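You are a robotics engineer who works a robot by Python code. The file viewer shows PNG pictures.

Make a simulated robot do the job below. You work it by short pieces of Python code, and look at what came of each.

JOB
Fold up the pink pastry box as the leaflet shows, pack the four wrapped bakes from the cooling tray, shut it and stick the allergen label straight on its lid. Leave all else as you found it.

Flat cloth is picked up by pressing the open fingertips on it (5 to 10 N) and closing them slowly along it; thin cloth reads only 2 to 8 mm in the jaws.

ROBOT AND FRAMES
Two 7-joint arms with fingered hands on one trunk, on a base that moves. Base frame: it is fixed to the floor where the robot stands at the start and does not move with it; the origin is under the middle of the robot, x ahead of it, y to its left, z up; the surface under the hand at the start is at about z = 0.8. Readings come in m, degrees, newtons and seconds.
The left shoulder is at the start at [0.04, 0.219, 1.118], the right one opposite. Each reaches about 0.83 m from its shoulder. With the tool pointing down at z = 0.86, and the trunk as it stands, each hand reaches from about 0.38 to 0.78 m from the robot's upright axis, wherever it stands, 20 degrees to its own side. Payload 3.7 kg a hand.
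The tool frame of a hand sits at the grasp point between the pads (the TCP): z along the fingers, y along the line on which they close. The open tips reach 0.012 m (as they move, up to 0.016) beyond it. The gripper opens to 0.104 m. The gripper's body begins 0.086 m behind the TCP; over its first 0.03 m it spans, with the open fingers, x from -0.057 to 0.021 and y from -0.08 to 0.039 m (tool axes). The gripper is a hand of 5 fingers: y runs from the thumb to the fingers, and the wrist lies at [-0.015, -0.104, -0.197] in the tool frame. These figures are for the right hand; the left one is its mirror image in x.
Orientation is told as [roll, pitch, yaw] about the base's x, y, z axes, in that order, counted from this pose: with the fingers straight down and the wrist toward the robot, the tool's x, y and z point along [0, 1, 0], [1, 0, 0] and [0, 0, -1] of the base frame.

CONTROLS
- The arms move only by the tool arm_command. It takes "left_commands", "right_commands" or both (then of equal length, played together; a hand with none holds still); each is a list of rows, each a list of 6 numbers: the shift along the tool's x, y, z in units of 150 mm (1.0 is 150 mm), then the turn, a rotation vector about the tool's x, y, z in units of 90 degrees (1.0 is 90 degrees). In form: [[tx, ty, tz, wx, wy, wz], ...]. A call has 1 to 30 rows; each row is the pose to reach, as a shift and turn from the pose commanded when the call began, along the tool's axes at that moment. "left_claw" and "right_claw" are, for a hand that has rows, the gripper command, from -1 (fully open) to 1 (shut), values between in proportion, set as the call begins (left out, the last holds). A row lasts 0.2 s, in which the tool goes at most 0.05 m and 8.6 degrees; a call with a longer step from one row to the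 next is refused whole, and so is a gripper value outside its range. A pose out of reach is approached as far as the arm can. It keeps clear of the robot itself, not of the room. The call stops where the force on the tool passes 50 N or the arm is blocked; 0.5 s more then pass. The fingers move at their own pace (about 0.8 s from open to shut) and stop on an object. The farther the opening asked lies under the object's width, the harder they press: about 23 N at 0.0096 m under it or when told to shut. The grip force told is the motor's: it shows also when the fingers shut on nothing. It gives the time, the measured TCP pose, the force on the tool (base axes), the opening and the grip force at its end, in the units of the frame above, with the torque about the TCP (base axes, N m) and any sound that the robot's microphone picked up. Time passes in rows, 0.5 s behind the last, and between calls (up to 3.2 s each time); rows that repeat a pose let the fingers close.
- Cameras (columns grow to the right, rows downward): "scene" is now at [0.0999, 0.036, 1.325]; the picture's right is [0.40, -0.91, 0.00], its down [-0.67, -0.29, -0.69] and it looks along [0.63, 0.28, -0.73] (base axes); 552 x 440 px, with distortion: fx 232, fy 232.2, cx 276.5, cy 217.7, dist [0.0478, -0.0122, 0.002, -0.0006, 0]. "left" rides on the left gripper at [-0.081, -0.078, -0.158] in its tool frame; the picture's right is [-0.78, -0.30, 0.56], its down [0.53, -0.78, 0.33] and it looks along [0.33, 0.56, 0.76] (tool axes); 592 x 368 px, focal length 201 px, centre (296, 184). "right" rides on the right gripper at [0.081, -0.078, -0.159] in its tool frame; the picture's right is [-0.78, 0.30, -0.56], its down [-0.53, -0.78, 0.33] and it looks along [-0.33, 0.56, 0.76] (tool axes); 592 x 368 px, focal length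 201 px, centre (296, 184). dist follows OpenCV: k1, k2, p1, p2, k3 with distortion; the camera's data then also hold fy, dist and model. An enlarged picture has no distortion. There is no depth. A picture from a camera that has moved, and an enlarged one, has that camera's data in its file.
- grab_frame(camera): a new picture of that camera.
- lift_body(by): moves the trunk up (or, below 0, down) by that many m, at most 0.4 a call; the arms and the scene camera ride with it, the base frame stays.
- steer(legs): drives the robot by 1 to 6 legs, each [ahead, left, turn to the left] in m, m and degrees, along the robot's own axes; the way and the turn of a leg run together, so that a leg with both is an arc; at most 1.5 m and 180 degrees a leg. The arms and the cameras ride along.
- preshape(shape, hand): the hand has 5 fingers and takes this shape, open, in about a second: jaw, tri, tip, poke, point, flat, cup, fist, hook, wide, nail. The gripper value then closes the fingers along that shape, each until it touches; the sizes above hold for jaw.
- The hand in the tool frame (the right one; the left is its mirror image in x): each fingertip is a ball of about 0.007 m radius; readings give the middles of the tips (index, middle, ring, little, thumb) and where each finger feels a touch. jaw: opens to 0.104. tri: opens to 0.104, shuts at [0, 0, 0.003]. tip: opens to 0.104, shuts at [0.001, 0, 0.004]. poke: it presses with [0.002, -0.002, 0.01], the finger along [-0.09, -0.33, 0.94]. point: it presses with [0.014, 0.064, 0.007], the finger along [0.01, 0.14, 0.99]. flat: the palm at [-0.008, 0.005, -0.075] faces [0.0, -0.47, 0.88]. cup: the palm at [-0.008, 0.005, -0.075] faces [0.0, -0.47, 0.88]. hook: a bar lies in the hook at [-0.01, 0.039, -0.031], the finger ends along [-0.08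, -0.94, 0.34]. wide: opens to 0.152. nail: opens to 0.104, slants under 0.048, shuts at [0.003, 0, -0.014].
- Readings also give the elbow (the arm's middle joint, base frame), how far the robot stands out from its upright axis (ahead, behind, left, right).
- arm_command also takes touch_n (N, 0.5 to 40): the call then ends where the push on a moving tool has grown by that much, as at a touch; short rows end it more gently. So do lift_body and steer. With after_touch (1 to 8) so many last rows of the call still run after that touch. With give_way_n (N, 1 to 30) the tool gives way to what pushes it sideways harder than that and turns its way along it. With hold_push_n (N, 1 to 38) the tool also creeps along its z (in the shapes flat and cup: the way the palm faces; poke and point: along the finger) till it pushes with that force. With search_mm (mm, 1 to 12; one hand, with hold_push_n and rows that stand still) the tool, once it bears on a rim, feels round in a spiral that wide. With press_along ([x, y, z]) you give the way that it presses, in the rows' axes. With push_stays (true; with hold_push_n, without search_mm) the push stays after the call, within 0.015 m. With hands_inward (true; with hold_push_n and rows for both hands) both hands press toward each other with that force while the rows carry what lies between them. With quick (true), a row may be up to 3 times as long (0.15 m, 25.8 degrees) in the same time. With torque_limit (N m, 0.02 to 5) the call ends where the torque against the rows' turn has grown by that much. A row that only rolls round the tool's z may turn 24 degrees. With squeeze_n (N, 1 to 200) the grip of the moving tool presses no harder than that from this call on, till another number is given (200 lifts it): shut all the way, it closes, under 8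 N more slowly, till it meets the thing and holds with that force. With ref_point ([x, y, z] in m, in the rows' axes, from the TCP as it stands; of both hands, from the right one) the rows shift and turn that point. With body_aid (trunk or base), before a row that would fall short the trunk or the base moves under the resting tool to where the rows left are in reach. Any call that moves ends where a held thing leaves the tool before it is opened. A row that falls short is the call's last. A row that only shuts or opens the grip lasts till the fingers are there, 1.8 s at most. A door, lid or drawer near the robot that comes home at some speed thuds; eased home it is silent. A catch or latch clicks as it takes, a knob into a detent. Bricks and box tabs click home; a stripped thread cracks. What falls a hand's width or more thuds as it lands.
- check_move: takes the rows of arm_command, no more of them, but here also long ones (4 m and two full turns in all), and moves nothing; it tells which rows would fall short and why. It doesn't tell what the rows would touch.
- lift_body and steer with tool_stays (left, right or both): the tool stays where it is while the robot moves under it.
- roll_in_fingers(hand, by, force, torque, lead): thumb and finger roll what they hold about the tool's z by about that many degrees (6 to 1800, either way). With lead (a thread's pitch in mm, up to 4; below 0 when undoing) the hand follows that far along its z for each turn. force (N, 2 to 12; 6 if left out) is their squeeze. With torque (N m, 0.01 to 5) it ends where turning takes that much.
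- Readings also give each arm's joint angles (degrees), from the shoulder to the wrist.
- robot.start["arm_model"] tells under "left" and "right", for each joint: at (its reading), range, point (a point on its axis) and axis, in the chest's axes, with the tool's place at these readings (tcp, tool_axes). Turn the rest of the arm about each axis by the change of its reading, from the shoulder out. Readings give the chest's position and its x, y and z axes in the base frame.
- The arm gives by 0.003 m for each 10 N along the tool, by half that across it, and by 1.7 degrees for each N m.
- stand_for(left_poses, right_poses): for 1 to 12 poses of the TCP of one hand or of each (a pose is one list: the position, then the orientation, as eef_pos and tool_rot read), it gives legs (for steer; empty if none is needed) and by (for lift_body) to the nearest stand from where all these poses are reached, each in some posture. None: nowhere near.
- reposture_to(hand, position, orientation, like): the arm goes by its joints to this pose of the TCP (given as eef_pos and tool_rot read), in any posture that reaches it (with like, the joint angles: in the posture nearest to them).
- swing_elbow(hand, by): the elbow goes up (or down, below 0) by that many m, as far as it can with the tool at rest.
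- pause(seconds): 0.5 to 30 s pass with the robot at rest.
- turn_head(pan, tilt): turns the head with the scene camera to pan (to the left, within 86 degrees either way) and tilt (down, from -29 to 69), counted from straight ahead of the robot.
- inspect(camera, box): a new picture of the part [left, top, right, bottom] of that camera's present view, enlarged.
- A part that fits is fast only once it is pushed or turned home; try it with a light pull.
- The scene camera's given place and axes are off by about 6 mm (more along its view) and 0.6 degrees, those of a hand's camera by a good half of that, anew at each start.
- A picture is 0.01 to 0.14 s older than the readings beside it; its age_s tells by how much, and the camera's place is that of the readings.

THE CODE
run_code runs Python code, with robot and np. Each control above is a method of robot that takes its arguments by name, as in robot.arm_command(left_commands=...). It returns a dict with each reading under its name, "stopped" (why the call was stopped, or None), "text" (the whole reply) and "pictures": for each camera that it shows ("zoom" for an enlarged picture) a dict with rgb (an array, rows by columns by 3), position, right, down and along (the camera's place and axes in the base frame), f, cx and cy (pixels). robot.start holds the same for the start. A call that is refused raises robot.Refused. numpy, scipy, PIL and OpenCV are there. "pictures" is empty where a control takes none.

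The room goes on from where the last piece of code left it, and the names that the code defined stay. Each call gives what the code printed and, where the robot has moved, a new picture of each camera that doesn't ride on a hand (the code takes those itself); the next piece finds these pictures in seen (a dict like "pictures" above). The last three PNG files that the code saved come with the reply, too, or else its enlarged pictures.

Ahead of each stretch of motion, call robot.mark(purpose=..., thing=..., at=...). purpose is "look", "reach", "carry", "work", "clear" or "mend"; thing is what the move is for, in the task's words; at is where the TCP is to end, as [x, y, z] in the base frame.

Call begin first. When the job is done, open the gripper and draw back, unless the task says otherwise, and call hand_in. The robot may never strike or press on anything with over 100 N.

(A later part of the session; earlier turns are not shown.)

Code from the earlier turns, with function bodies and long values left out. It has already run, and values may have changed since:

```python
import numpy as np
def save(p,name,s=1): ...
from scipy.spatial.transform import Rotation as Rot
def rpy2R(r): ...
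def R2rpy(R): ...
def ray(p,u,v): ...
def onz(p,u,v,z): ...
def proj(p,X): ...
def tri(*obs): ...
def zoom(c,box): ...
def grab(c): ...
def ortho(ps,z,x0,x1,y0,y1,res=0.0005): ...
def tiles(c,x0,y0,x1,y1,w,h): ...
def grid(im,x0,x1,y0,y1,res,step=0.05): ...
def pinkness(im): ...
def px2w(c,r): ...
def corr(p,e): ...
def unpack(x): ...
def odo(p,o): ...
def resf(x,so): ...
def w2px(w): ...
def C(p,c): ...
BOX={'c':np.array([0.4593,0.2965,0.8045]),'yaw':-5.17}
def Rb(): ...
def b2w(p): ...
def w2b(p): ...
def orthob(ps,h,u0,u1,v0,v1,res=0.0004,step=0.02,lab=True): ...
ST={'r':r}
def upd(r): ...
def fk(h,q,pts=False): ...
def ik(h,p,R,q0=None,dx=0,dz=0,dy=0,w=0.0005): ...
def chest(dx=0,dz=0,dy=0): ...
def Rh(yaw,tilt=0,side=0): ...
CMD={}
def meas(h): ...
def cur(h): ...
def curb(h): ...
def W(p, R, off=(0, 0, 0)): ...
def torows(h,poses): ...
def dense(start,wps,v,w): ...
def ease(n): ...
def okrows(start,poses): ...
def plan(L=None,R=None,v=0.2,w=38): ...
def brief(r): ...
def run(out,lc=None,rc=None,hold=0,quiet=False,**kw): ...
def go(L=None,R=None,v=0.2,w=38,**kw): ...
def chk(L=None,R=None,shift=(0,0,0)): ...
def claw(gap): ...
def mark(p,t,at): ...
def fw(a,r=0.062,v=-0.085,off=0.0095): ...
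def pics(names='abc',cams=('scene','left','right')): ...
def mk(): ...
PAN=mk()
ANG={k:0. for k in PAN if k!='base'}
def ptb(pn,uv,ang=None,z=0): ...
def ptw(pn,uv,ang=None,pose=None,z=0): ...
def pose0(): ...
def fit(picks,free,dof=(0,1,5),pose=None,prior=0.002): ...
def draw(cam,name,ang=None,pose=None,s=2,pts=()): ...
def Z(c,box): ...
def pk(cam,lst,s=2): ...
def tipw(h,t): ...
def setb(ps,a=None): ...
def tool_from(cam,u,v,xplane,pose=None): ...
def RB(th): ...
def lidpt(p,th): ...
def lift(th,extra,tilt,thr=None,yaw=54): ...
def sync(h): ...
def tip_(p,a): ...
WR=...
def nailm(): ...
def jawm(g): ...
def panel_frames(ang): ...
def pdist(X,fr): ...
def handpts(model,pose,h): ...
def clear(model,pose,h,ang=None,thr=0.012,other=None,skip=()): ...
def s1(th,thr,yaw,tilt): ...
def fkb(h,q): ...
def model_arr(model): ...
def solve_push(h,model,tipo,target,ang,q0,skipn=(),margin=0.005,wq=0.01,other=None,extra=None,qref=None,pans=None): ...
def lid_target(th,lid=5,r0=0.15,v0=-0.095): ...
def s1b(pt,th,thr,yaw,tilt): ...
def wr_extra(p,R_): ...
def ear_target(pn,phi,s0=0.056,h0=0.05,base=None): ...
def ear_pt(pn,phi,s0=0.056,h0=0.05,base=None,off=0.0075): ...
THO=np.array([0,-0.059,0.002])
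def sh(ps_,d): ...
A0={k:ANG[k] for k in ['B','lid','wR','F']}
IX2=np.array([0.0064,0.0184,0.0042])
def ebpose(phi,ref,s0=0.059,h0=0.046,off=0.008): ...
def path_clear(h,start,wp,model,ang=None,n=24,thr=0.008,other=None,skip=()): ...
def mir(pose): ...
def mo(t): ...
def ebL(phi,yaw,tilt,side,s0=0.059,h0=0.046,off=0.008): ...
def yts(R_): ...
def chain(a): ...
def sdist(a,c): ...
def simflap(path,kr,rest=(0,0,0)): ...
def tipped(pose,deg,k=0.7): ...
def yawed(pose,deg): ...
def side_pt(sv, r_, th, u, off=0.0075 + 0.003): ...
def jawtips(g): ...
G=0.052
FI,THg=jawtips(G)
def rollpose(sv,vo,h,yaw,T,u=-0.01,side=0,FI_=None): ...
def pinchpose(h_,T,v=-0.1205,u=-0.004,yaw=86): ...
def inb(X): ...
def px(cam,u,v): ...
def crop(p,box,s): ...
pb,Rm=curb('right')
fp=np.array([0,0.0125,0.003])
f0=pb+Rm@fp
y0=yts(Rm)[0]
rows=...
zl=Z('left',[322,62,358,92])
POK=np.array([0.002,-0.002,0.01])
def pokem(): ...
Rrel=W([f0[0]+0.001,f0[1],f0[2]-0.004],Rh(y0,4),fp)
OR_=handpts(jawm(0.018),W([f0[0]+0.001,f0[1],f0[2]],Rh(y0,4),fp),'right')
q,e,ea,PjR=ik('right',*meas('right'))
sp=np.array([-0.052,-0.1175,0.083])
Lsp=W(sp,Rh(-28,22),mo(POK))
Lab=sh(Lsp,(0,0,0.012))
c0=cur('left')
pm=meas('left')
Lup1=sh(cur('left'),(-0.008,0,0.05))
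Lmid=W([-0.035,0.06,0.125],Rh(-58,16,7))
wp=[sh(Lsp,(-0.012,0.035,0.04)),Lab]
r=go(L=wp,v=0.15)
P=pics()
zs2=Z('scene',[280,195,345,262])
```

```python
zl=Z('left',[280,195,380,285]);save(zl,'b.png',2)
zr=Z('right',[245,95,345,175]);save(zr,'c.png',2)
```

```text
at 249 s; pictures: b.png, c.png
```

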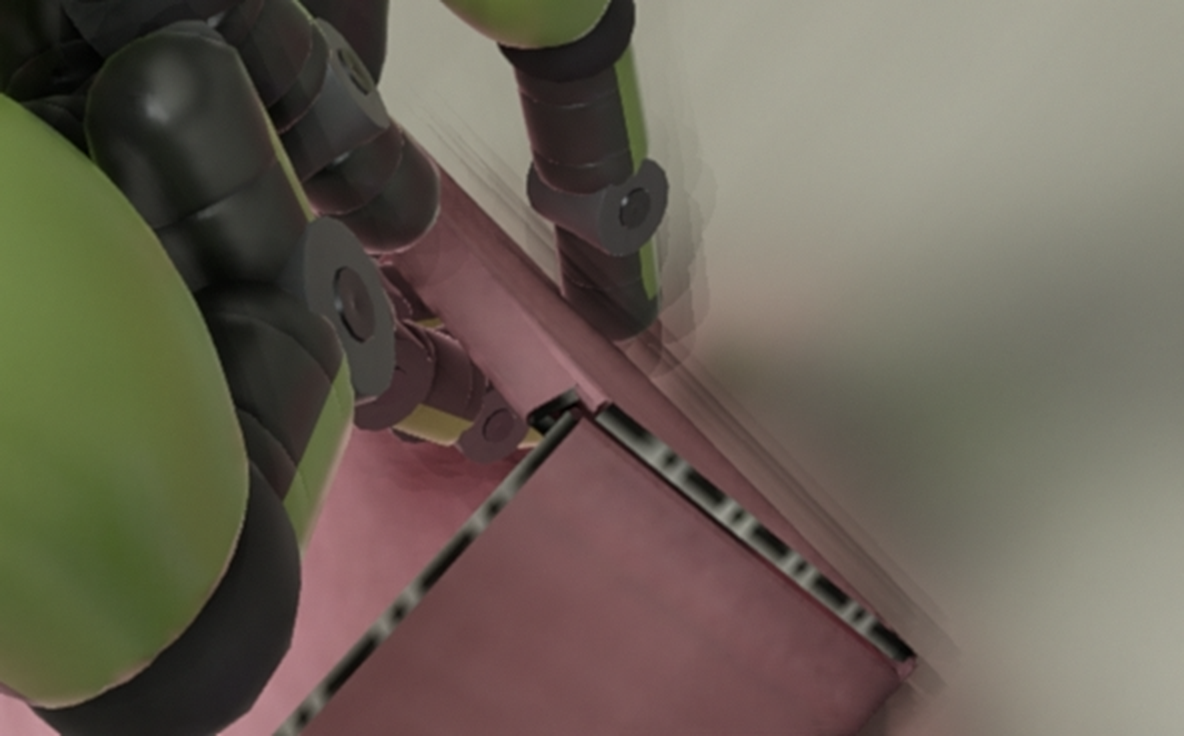

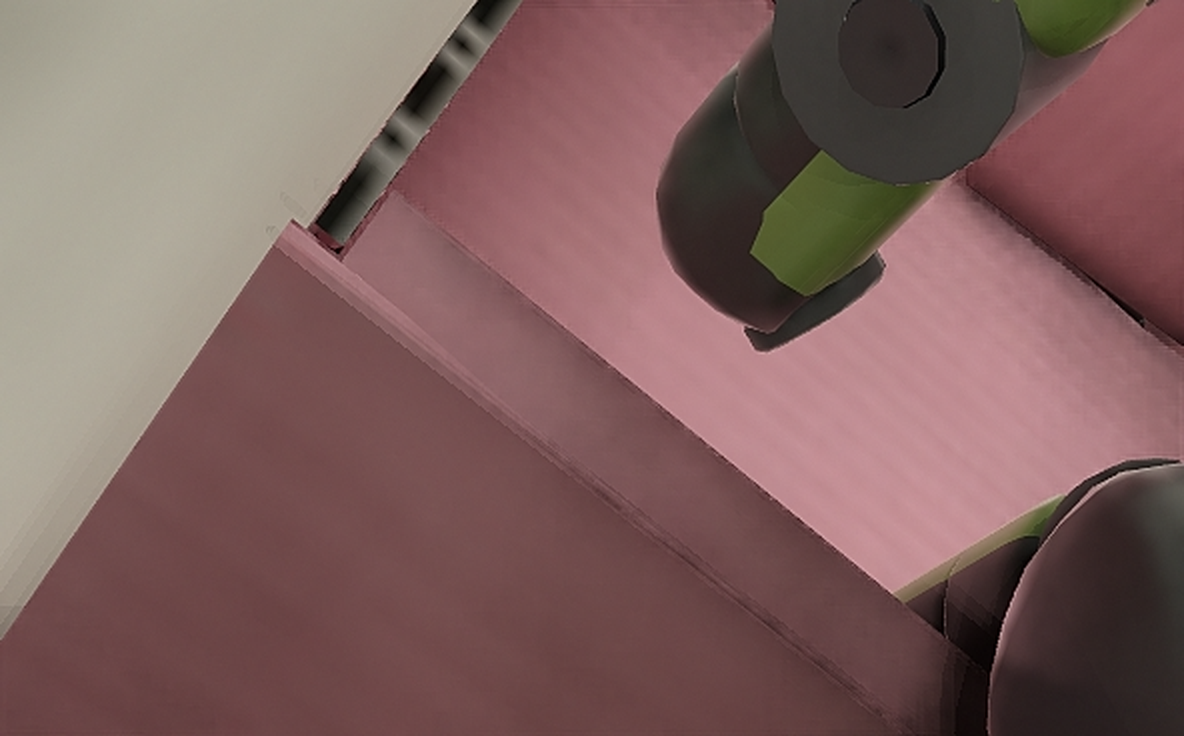

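```python
for nm,a_,b_ in [('strip inner',(530,412),(392,189)),('strip outer',(574,390),(343,259)),('outer top',(606,402),(277,243)),('tip',(384,196),(735,215))]:
    X,e=tri(px(zl,*a_),px(zr,*b_));print(nm,w2b(X).round(4),e)
print('ball',w2b(tipw('left',ST['r']['left_fingertips'][0])))
# direction of the spine from the right camera, at the height found
X,e=tri(px(zl,530,412),px(zr,392,189))
print(w2b(onz(*px(zr,897,594),X[2])),w2b(onz(*px(zl,392,258),X[2])))
```

```text
strip inner [-0.0714 -0.112   0.0824] [0.002, 0.002]
strip outer [-0.0715 -0.1169  0.0792] [0.0018, 0.0018]
outer top [-0.0755 -0.1184  0.0784] [0.0017, 0.0017]
tip [-0.0546 -0.1197  0.1027] [0.0009, 0.0009]
ball [-0.0519 -0.1197  0.1014]
[-0.0232 -0.1114  0.0824] [-0.0398 -0.1141  0.0824]
at 249 s; pictures: none, as the robot has not moved
```

```python
sync('left');c0=cur('left')
p1=sh(c0,(0.0,0.0045,-0.006));p2=sh(c0,(0.0,0.0045,-0.0125))
mark('work','spine of the right wall (press till the tabs click)',p2[0])
r=run({'left':[p1,p2]},quiet=True)
dn=(p2[1].T@np.array([0,0,-1.])).tolist()
r=run({'left':[cur('left')]*8},hold_push_n=28,press_along=dn)
print(r['left_fingertips'][0],w2b(tipw('left',r['left_fingertips'][0])))
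zl=Z('left',[280,195,380,285]);save(zl,'b.png',2)
zr=Z('right',[245,95,345,175]);save(zr,'c.png',2)
```

```text
t=252.1 stopped=None
 l p=[-0.0521 -0.1112  0.0861] rpy=[ -0.3 -23.5 -28.2] F=[-0.8  2.4 28.1] gap=0.0000 gf=0.1 q=[ 33   6 -68 112 -12 -79  52]
 r p=[ 0.0005 -0.1265  0.0074] rpy=[ 1.1 -5.6 88.8] F=[ 2.5 -1.3  2.8] gap=0.0106 gf=14.3 q=[ 45  30 -46  75  89 -79 -70]
 # left_mean force: [-2.02, 1.79, 20.0]
 # left_touch: [[0.0011, 0.0017, 0.0083], -, -, -, -]
 # right_mean force: [2.24, 0.28, 2.56]
 # right_touch: [[0.0083, 0.0152, 0.0074], [-0.0108, 0.0119, 0.0023], [-0.0267, 0.0125, -0.0012], [-0.0481, 0.017, -0.0678], [0.0003, 0.0027, 0.0027]]
 # left joints allow a turn about the tool's z of: [250.0, -30.0]
 # heard: click, click
[-0.0016, 0.0002, 0.0034] [-0.0515 -0.1133  0.0831]
at 252 s; pictures: scene, b.png, c.png
```

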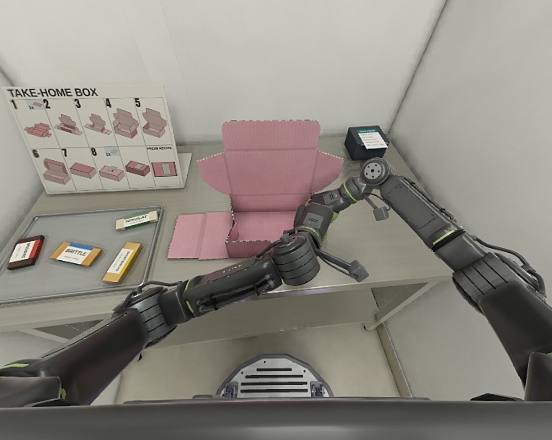

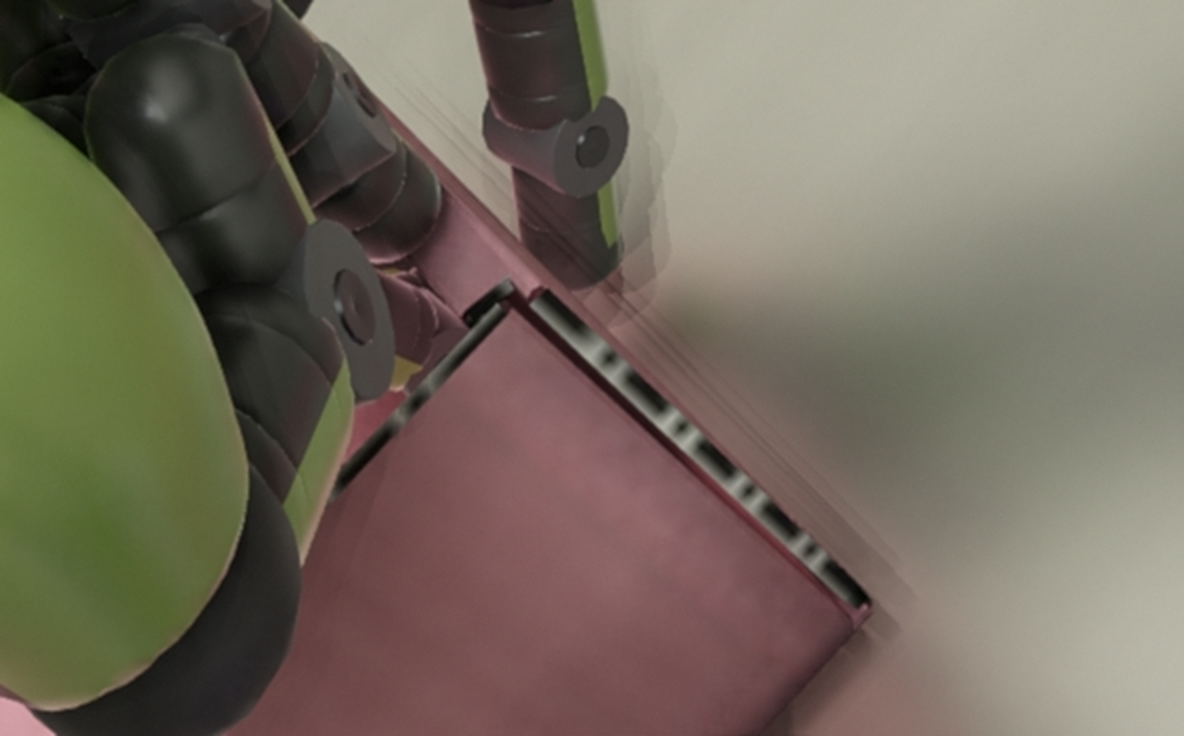

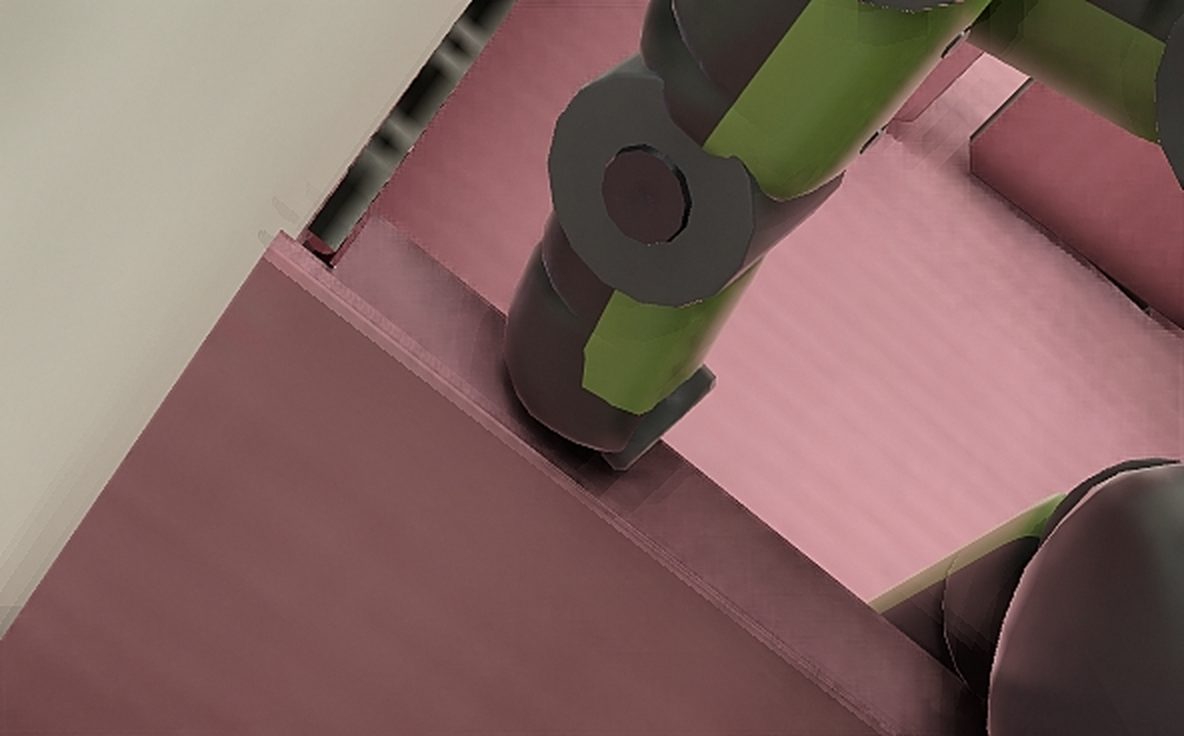

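```python
sync('left');c0=cur('left');pm=meas('left')
Lo1=sh((pm[0],c0[1]),(-0.004,0.004,0.03))
Lo2=W([-0.07,0.03,0.135],Rh(-32,24))
mark('clear','spine of the right wall',Lo2[0])
r=go(L=[Lo1,Lo2],v=0.18,quiet=True)
r=upd(robot.preshape(shape='jaw',hand='left'));CMD.pop('left',None);brief(r)
P=pics()
zs=Z('scene',[160,110,345,275]);save(zs,'a.png',2)
zr=Z('right',[200,10,430,200]);save(zr,'c.png',2)
```

```text
t=255.2 stopped=None
 l p=[-0.0671  0.0287  0.1386] rpy=[  0.1 -22.4 -32.2] F=[ 0.   0.6 -0.4] gap=0.0929 gf=0.0 q=[ 31  30 -55 138   6 -81  45]
 r p=[ 0.0003 -0.1259  0.0092] rpy=[ 1.3 -5.8 89.1] F=[-0.2 -0.4  3.1] gap=0.0116 gf=14.0 q=[ 45  30 -46  75  89 -79 -69]
 # right_touch: [[0.0078, 0.0147, 0.0069], [-0.0107, 0.012, 0.0027], [-0.0265, 0.011, -0.0006], [-0.0488, 0.0161, -0.0673], [-0.0001, 0.0026, 0.0025]]
at 258 s; pictures: scene, b.png, a.png, c.png
```

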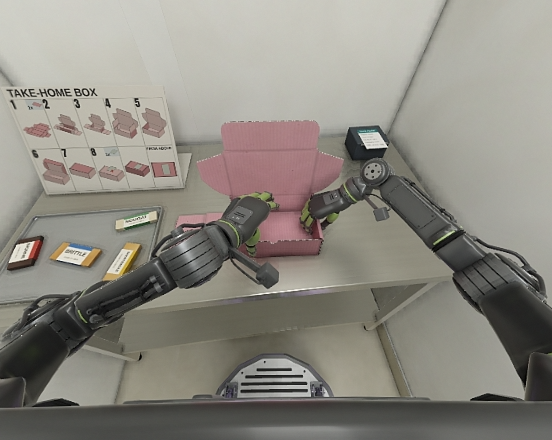

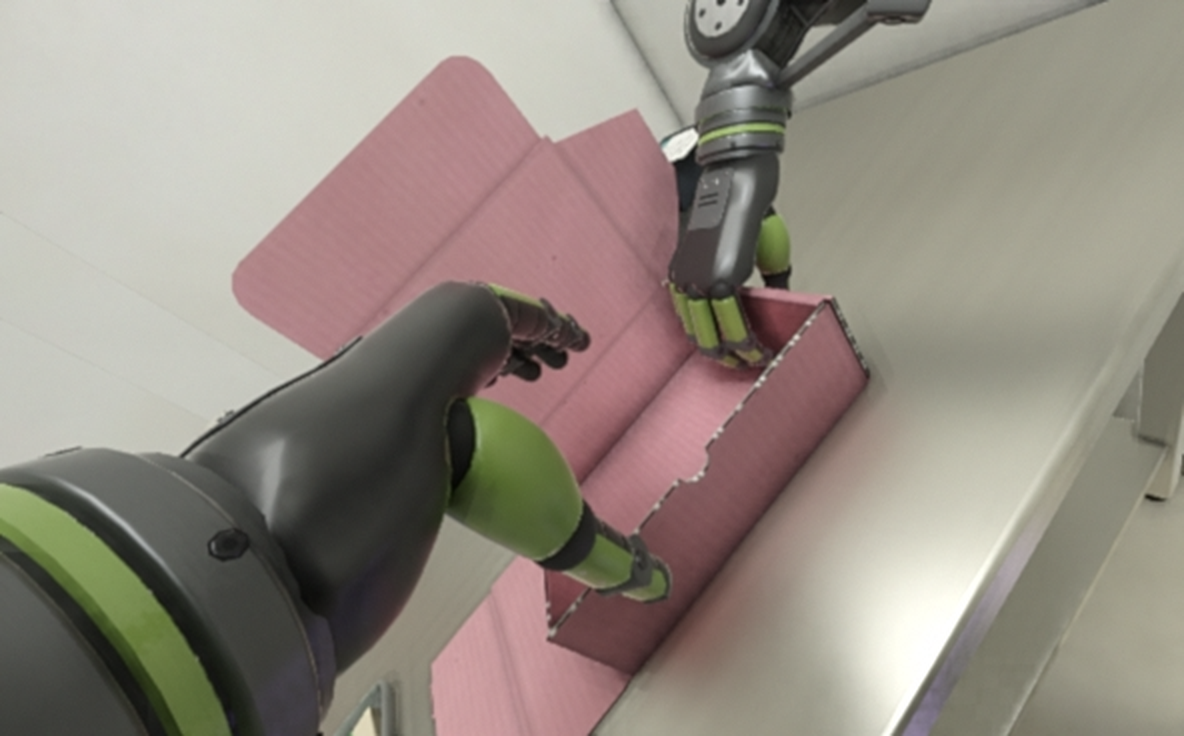

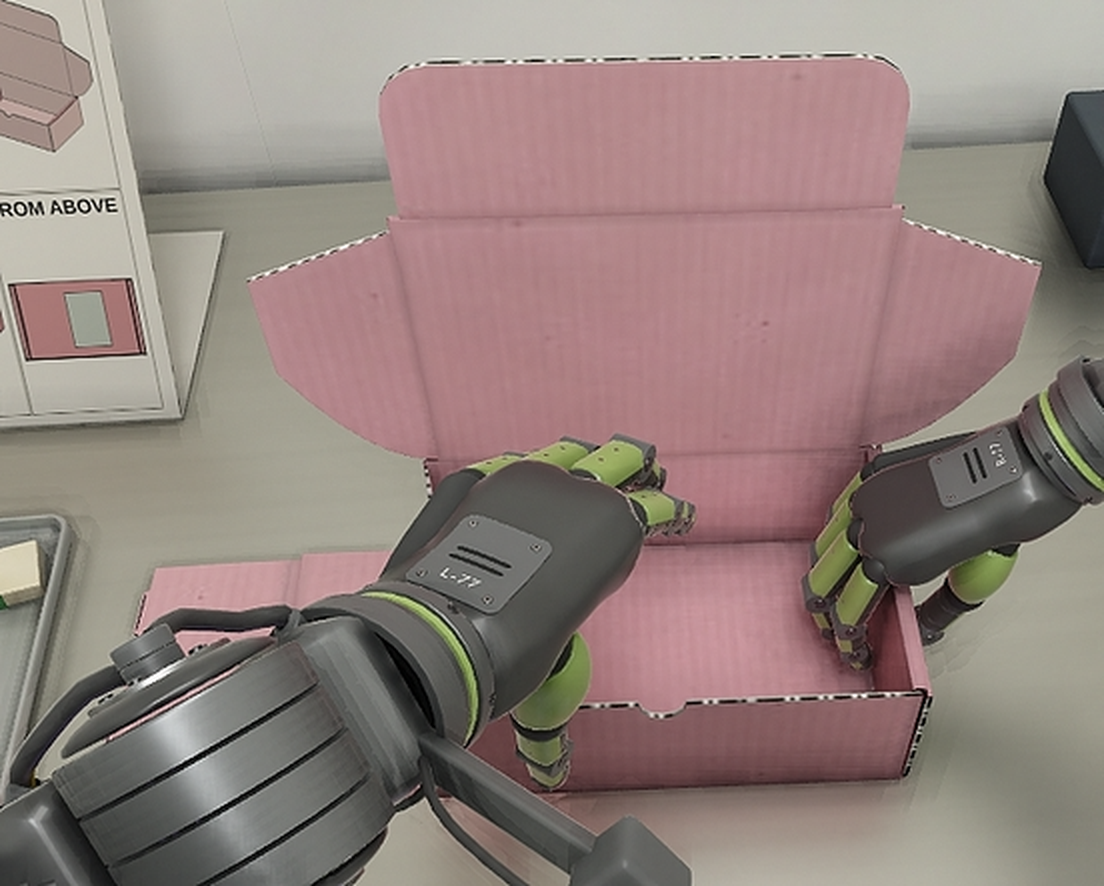

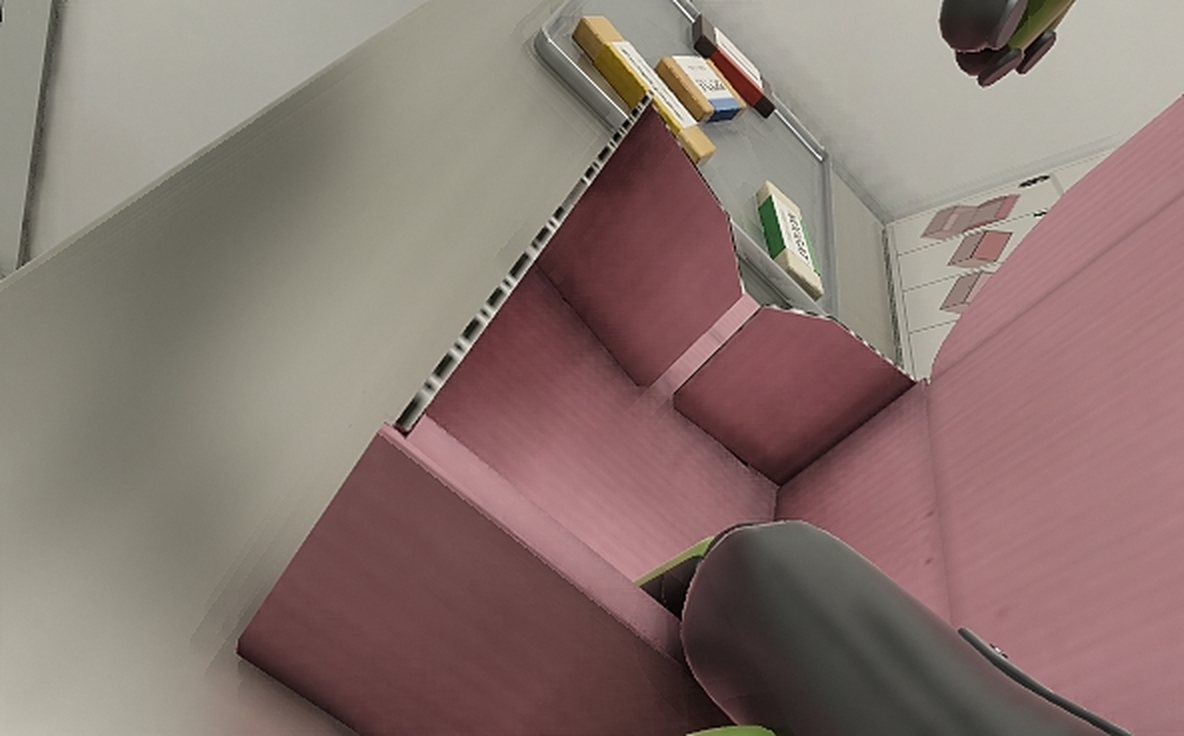

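```python
ANG.update(oR=90,sR=88,iR=92,B=88)
picks=pk(zs,[(426,459,'B',(0.157,0.1205)),(302,554,'oL',(0.08,0.202)),(155,568,'iL',(0.073,0.285)),(388,217,'lid',(0.31,0.1125)),(903,207,'lid',(0.31,-0.1125)),(875,446,'B',(0.157,-0.1205)),(920,690,'F',(-0.157,-0.1205)),(902,775,'oR',(-0.08,-0.124))])+pk(zr,[(763,308,'eBL',(0.139,0.195)),(743,293,'eFL',(-0.139,0.195)),(778,487,'base',(0.079,0.1205)),(922,380,'B',(0.157,0.1205)),(674,399,'eBL',(0.086,0.195)),(651,99,'F',(-0.157,0.1205))])+pk(P['l'],[(433,661,'iL',(0.073,0.285)),(549,636,'F',(-0.157,0.1205))])
ps,a=fit(picks,['F','B','eBL','eFL','lid'],dof=(0,1,5))
setb(ps,a);sync('left');sync('right')
print(curb('right')[0],w2b(cur('right')[0]),yts(curb('right')[1]))
def rolled(pose,deg,dh=0):
    piv=np.array([0,-0.1255,-0.003]);p=w2b(pose[0]);R_=Rb().T@pose[1];Rx=Rot.from_euler('x',deg,degrees=True).as_matrix()
    return b2w(piv+Rx@(p-piv)+[0,0,dh]),Rb()@Rx@R_
RAl=Rh(-38,70);dAl=np.array([np.cos(np.radians(38)),-np.sin(np.radians(38)),0])
Lin=W([-0.046,0.186,0.009],RAl,THO);Lpre=sh(Lin,-0.062*dAl+[0,0,0.003])
l3=W([-0.125,0.20,0.07],Rh(-40,52),THO)
path_clear('left',cur('left'),[l3,Lpre],jawm(0.104),thr=0.012)
q=ST['r']['left_joint angles']
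for p in [l3,Lpre,Lin]:
    q,e,ea,Pj=ik('left',*p,q0=q);X,rad,nm=handpts(jawm(0.104),p,'left');m=(X[:,1]+rad>0.32)&(X[:,0]+rad>-0.15)
    print(q.round(),round(e,4),w2b(Pj[3]).round(2),w2b(Pj[5]).round(2),'low over tray',(X[m,2]-rad[m]).min() if m.any() else None)
for uv in [(328,415),(296,572)]: print(w2b(onz(P['s'],uv[0]/2,uv[1]/2,0.815)).round(3))
chk(L=[l3,Lpre,Lin]);chk(R=[rolled(cur('right'),8,0.004)])
```

```text
pose [0.4913 0.3331 0.8035 0.     0.     9.7499] {'F': 88.8, 'B': 91.4, 'eBL': 95.1, 'eFL': 110.0, 'lid': -3.0} res mm [3.5 1.2 1.1 1.4 1.6 2.2 2.  0.7 1.5 1.2 5.2 2.  1.  1.2 3.5 1.5]
[-0.007  -0.1261  0.0092] [-0.0067 -0.1262  0.0068] [92.6501  5.8     1.3   ]
 1.00 [-0.08   0.213  0.068] {'thD/table': 7}
[-29.  54.  -5. 129.   2.   6.  39.] 0.0 [-0.5   0.49  0.2 ] [-0.26  0.33  0.16] low over tray None
[-24.  39.  -7. 104.   1.  39.  32.] 0.0 [-0.51  0.43  0.14] [-0.25  0.36  0.04] low over tray 0.0636992818178501
[-12.  35. -15.  99.  -2.  34.  32.] 0.0 [-0.47  0.41  0.11] [-0.2   0.32  0.03] low over tray 0.018502483436068855
[0.1   0.332 0.011]
[-0.15   0.309  0.011]
every row is in reach
left fingertips at the last pose, as now bent (base frame): [[0.443, 0.485, 0.92], [0.452, 0.5, 0.919], [0.457, 0.516, 0.92], [0.448, 0.538, 0.925], [0.409, 0.51, 0.809]]
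every row is in reach
right fingertips at the last pose, as now bent (base frame): [[0.497, 0.222, 0.815], [0.513, 0.227, 0.815], [0.529, 0.228, 0.817], [0.544, 0.234, 0.83], [0.507, 0.205, 0.811]]
at 261 s; pictures: scene
```

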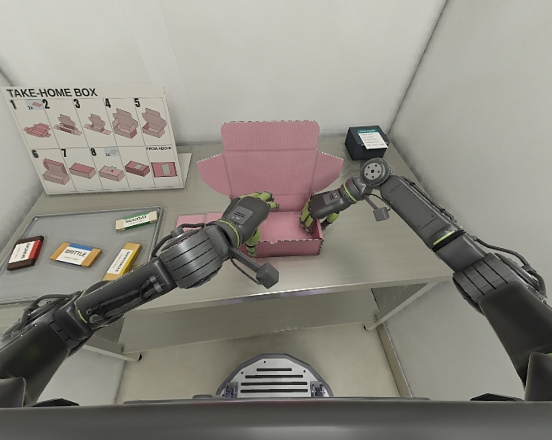

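```python
Re=Rh(0,6)
e0=W([-0.088,0.028,0.10],Rh(-8,11));e1=W([-0.089,0.030,0.030],Re);e2=W([-0.092,0.075,0.029],Re);e3=W([-0.094,0.100,0.029],Re);e4=W([-0.097,0.085,0.075],Rh(-4,11))
e5=W([-0.105,0.14,0.125],Rh(-16,30))
RAl=Rh(-28,62);dAl=np.array([np.cos(np.radians(28)),-np.sin(np.radians(28)),0])
Lin=W([-0.048,0.186,0.009],RAl,THO);Lpre=sh(Lin,-0.058*dAl+[0,0,0.003])
l3=W([-0.125,0.195,0.05],Rh(-26,50),THO)
path_clear('left',cur('left'),[e0,e1],jawm(0.1),thr=0.010)
for p,phi in [(e2,85),(e3,60)]: print(clear(jawm(0.1),p,'left',{'eFL':phi},thr=0.012))
path_clear('left',e3,[e4,e5,l3,Lpre],jawm(0.1),{'eFL':88},thr=0.008)
q=ST['r']['left_joint angles']
for p in [e0,e1,e3,e4,e5,l3,Lpre,Lin]:
    q,e,ea,Pj=ik('left',*p,q0=q);print(q.round(),round(e,4),w2b(Pj[3]).round(2),w2b(Pj[5]).round(2))
chk(L=[e0,e1,e2,e3,e4,e5,l3,Lpre,Lin])
```

```text
{'riD/eFL': 12, 'liD/eFL': -3, 'liP/eFL': 0}
{'riD/eFL': 5, 'riP/eFL': 5, 'liD/eFL': -8, 'liP/eFL': -1}
 0.00 [-0.094  0.1    0.029] {'miD/eFL': 1, 'miP/eFL': 2, 'riD/eFL': -4, 'riP/eFL': -4}
 0.04 [-0.095  0.093  0.046] {'riD/eFL': -7, 'riP/eFL': 7, 'liD/eFL': 3}
 0.09 [-0.096  0.087  0.061] {'riD/eFL': -1, 'liD/eFL': 3}
 0.13 [-0.097  0.085  0.073] {'riD/eFL': 7}
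[  30.   17.  -57.  131.   -4. -104.   54.] 0.0 [-0.27  0.31  0.11] [-0.22  0.06  0.27]
[  25.   17.  -59.  122.   -8. -100.   61.] 0.0 [-0.29  0.3   0.1 ] [-0.21  0.05  0.22]
[ 20.  29. -54. 130.  -3. -95.  61.] 0.0 [-0.32  0.37  0.11] [-0.22  0.12  0.21]
[ 24.  28. -55. 136.  -4. -99.  58.] 0.0 [-0.3   0.36  0.12] [-0.24  0.11  0.25]
[ 12.  62. -54. 144. -24. -53.  78.] 0.0136 [-0.38  0.51  0.22] [-0.27  0.23  0.21]
[  3.  71. -57. 133. -71. -42. 117.] 0.0 [-0.4   0.53  0.26] [-0.28  0.29  0.14]
[   6.   67.  -63.  115. -102.  -51.  146.] 0.0 [-0.4   0.52  0.24] [-0.27  0.32  0.07]
[ 13.  59. -62. 109. -99. -43. 144.] 0.0 [-0.37  0.49  0.2 ] [-0.22  0.29  0.06]
left hand would fall short: row 6, 7 (row 6: joint 4 at its end (1 is at the shoulder); short by 0.041 m and 13.0 degrees; another posture of the arm reaches the last pose; with body_aid the robot looks for a place from which the rows are in reach)
left fingertips at the last pose, as now bent (base frame): [[0.459, 0.486, 0.913], [0.466, 0.502, 0.912], [0.468, 0.519, 0.914], [0.455, 0.539, 0.921], [0.407, 0.51, 0.809]]
at 263 s; pictures: scene
```

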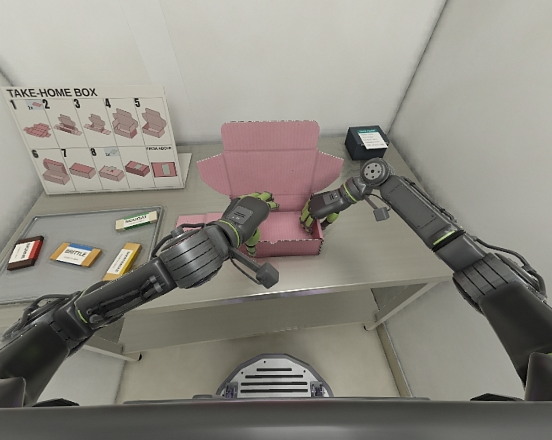

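```python
import inspect as _i
print(BOX); print(ANG)
print(G,FI,THg,THO,POK,IX2)
P=pics()
```

```text
{'c': array([0.4913, 0.3331, 0.8035]), 'yaw': np.float64(9.749929730752841)}
{'F': np.float64(88.80892542999665), 'B': np.float64(91.43737456743322), 'lid': np.float64(-3.0279355152719183), 'tuck': 0.0, 'eFL': np.float64(109.9783753449023), 'eBL': np.float64(95.11368149248025), 'oL': 0.0, 'sL': 0.0, 'iL': 0.0, 'wL': 0.0, 'eFR': np.float64(103.18530935031237), 'eBR': np.float64(90.9626498054981), 'oR': 90, 'sR': 88, 'iR': 92, 'wR': np.float64(8.15638232676529)}
0.052 [-0.002  0.033  0.004] [ 0.    -0.034  0.003] [ 0.    -0.059  0.002] [ 0.002 -0.002  0.01 ] [0.0064 0.0184 0.0042]
at 266 s; pictures: a.png, b.png, c.png
```

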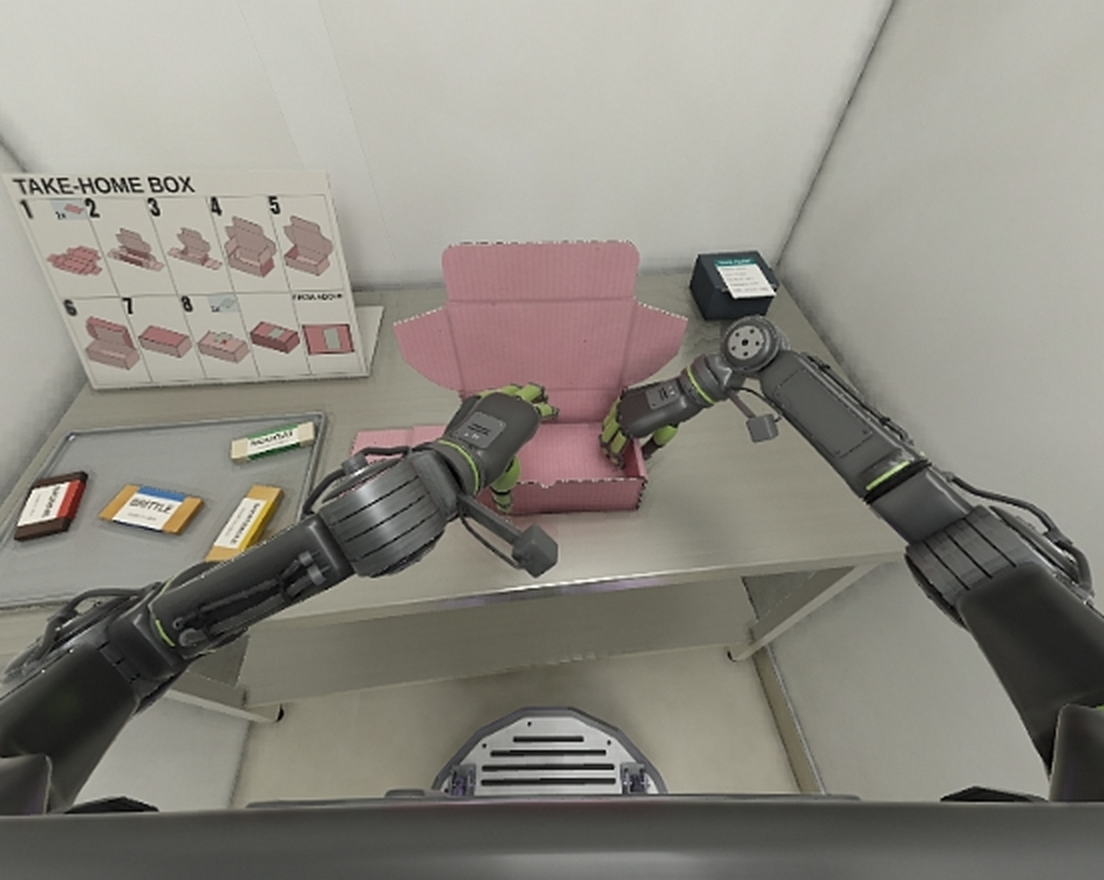

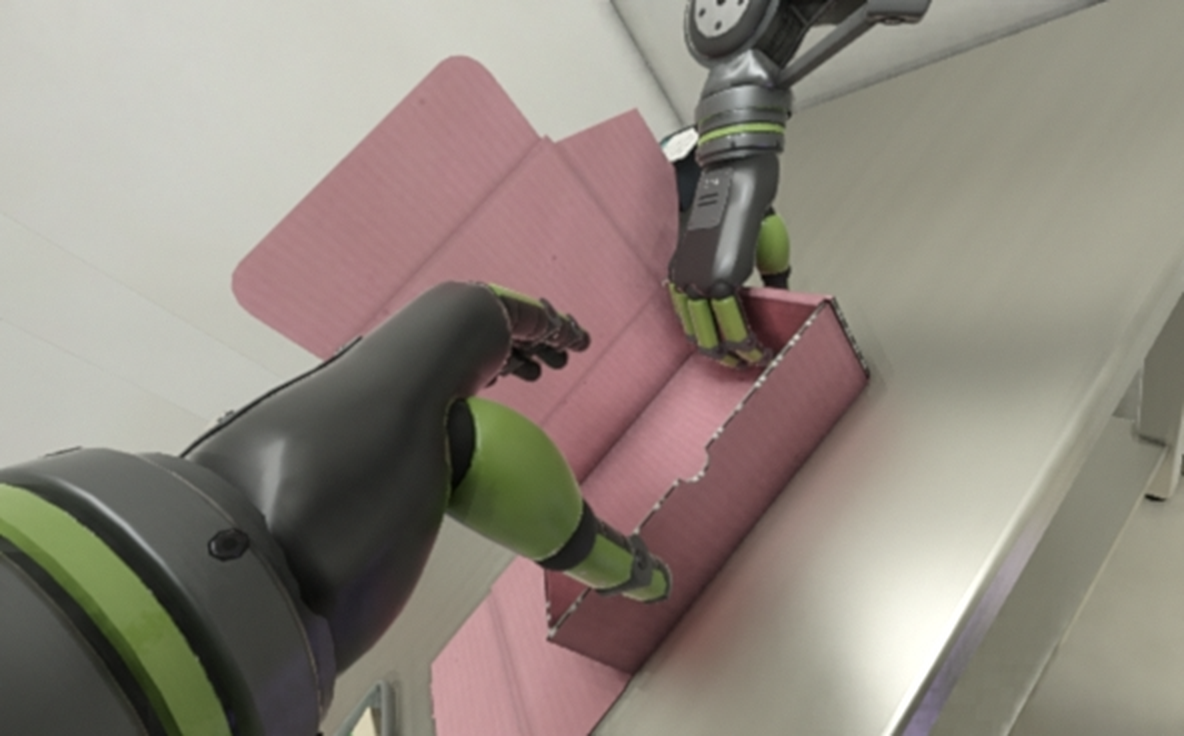

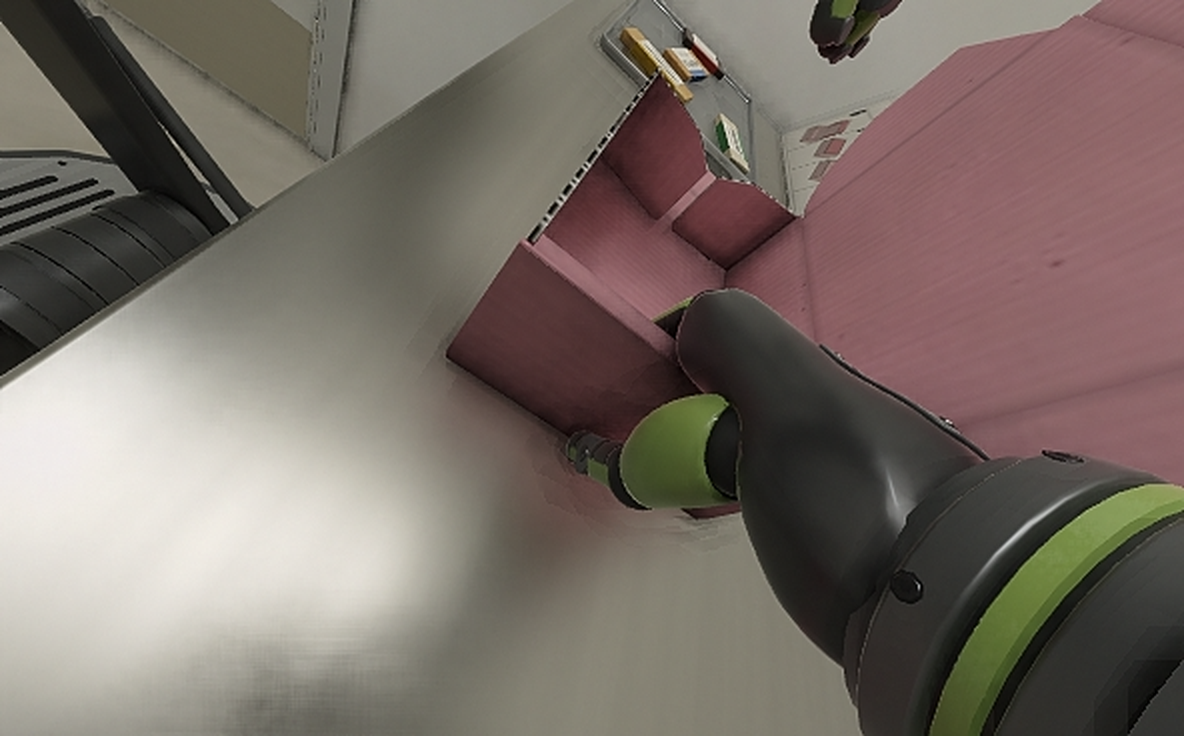

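```python
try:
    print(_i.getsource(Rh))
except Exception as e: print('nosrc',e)
def pb(pose,h='left'):
    p,R=pose
    return np.round(w2b(p),4), np.round(yts(Rb().T@R),1)
for n in ['e0','e1','e2','e3','e4','e5','l3','Lpre','Lin']:
    if n in globals(): print(n,pb(globals()[n]))
print(np.round(Rh(0,0),2)); print(np.round(Rh(90,0),2)); print(np.round(Rh(0,30),2)); print(np.round(Rh(0,0,30),2))
print(PAN)
print(ST['r']['text'])
print(side_pt(1,0.063,36,-0.05), side_pt(1,0.063,91,-0.05))
print(pb(rollpose(1,0.052,0.117,66,57)), pb(rollpose(-1,0.052,0.117,66,57)))
print(ear_pt('eFL',110),ear_pt('eFL',60))
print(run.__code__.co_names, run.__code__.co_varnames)
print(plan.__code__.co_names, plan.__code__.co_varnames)
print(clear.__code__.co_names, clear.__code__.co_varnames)
```

```text
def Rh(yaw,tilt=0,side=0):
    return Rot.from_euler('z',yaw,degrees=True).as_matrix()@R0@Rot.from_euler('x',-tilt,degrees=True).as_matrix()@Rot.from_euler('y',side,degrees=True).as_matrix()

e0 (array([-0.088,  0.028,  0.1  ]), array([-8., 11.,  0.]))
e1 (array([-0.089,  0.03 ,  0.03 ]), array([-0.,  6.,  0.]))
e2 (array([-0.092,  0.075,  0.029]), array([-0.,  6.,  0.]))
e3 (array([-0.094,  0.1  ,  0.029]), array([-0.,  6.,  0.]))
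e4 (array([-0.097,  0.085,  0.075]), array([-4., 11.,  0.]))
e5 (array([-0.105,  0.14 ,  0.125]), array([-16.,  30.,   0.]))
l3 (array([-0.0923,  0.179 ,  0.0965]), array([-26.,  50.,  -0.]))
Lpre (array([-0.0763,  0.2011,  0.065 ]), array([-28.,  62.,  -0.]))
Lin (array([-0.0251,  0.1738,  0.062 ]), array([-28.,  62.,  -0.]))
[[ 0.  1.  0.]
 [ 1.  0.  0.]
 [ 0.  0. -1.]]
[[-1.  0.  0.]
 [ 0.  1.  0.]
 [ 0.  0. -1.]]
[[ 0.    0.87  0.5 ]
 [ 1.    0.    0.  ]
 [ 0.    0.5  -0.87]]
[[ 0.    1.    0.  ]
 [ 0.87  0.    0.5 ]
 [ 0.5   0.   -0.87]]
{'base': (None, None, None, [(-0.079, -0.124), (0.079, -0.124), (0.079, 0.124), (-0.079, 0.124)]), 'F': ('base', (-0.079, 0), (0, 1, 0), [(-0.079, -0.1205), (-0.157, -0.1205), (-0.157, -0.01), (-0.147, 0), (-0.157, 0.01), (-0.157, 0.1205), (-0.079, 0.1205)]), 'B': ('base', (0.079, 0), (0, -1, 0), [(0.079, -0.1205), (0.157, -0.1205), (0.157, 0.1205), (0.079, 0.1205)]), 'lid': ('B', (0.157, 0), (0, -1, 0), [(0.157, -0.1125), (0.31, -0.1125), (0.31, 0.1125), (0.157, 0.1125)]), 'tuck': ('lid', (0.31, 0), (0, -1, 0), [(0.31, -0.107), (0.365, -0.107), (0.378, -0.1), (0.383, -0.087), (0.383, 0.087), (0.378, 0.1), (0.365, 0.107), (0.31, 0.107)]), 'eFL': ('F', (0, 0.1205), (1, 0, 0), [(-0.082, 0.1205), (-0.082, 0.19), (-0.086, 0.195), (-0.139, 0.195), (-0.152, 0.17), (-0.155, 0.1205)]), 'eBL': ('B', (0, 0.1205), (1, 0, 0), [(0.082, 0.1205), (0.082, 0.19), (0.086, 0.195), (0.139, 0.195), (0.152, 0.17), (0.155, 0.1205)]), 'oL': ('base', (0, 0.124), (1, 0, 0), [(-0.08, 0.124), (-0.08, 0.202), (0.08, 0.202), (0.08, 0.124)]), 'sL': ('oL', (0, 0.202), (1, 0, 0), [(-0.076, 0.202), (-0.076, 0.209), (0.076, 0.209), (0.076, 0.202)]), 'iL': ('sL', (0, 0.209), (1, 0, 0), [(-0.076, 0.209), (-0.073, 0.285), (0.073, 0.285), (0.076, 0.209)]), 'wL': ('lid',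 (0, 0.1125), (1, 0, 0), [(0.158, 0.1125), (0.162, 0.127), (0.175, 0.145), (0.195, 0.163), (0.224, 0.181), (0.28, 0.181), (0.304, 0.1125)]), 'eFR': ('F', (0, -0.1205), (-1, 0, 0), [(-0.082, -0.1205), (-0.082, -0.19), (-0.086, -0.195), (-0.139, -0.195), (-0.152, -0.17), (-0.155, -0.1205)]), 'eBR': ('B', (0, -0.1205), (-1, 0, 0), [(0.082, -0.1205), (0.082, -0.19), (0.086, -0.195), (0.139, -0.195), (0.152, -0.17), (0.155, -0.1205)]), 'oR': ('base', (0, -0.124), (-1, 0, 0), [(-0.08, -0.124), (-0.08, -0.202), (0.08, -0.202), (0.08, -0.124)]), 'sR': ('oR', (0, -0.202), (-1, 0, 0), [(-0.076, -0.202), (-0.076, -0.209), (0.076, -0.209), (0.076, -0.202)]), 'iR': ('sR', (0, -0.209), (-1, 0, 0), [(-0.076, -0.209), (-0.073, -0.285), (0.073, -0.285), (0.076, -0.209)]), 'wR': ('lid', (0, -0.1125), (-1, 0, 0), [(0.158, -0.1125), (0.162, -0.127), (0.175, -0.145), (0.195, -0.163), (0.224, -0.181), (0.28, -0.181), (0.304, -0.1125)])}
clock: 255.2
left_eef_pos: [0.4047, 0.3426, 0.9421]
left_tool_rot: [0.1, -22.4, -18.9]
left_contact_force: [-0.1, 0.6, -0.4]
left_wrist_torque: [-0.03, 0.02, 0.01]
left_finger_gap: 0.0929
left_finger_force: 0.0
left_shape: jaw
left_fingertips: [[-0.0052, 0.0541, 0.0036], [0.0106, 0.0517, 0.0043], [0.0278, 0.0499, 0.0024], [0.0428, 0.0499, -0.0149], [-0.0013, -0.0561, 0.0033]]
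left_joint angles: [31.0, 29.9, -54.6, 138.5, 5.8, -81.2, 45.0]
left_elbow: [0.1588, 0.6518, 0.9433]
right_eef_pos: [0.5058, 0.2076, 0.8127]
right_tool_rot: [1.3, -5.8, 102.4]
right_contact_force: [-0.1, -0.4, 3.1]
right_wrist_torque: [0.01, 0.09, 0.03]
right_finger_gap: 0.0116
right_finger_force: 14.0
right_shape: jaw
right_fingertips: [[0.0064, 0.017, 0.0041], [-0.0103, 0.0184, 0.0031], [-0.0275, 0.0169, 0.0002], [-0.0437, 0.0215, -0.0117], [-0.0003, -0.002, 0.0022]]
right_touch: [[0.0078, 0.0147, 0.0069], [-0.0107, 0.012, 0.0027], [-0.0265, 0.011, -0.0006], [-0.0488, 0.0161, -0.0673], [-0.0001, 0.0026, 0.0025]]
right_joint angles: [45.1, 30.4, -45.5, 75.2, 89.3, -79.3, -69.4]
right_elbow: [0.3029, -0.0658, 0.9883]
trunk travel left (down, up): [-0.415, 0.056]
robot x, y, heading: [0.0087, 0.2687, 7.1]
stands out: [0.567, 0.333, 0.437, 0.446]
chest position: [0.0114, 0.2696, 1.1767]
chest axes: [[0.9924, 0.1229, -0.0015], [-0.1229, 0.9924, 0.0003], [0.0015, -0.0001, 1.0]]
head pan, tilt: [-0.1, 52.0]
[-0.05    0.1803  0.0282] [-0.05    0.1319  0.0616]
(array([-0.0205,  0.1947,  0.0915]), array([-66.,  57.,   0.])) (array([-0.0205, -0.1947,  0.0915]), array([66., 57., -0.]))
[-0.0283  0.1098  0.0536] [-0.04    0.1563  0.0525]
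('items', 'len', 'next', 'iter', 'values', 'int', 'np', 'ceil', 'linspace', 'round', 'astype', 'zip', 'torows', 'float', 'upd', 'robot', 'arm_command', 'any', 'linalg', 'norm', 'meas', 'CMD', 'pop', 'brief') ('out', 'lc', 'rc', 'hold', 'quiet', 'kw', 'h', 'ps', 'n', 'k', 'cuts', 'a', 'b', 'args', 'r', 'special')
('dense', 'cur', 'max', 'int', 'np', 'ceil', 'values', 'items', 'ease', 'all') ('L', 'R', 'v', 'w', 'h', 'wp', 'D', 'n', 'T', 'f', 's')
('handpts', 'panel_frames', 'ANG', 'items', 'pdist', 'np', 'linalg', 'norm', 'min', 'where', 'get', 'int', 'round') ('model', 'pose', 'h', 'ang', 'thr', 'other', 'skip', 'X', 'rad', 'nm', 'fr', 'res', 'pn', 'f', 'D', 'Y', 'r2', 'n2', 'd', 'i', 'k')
at 266 s; pictures: none, as the robot has not moved
```

```python
print(WR, A0)
draw(P['s'],'a.png'); draw(P['l'],'b.png'); draw(P['r'],'c.png')
```

```text
[('hand', (-0.017, 0.025, -0.08), (-0.017, -0.04, -0.13), 0.017), ('handI', (0.008, 0.025, -0.08), (0.002, -0.035, -0.13), 0.016), ('handL', (-0.043, 0.018, -0.085), (-0.035, -0.035, -0.13), 0.016), ('cuff', (-0.015, -0.05, -0.14), (-0.015, -0.075, -0.175), 0.036), ('wrist', (-0.04, -0.083, -0.228), (0.01, -0.083, -0.228), 0.047), ('cam', (0.085, -0.086, -0.172), (0.085, -0.086, -0.172), 0.024), ('camarm', (0.02, -0.075, -0.18), (0.085, -0.086, -0.172), 0.01)] {'B': 78.0, 'lid': np.float64(-0.01689362383670662), 'wR': np.float64(8.15638232676529), 'F': 84.5, 'wL': 0}
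at 266 s; pictures: a.png, b.png, c.png
```

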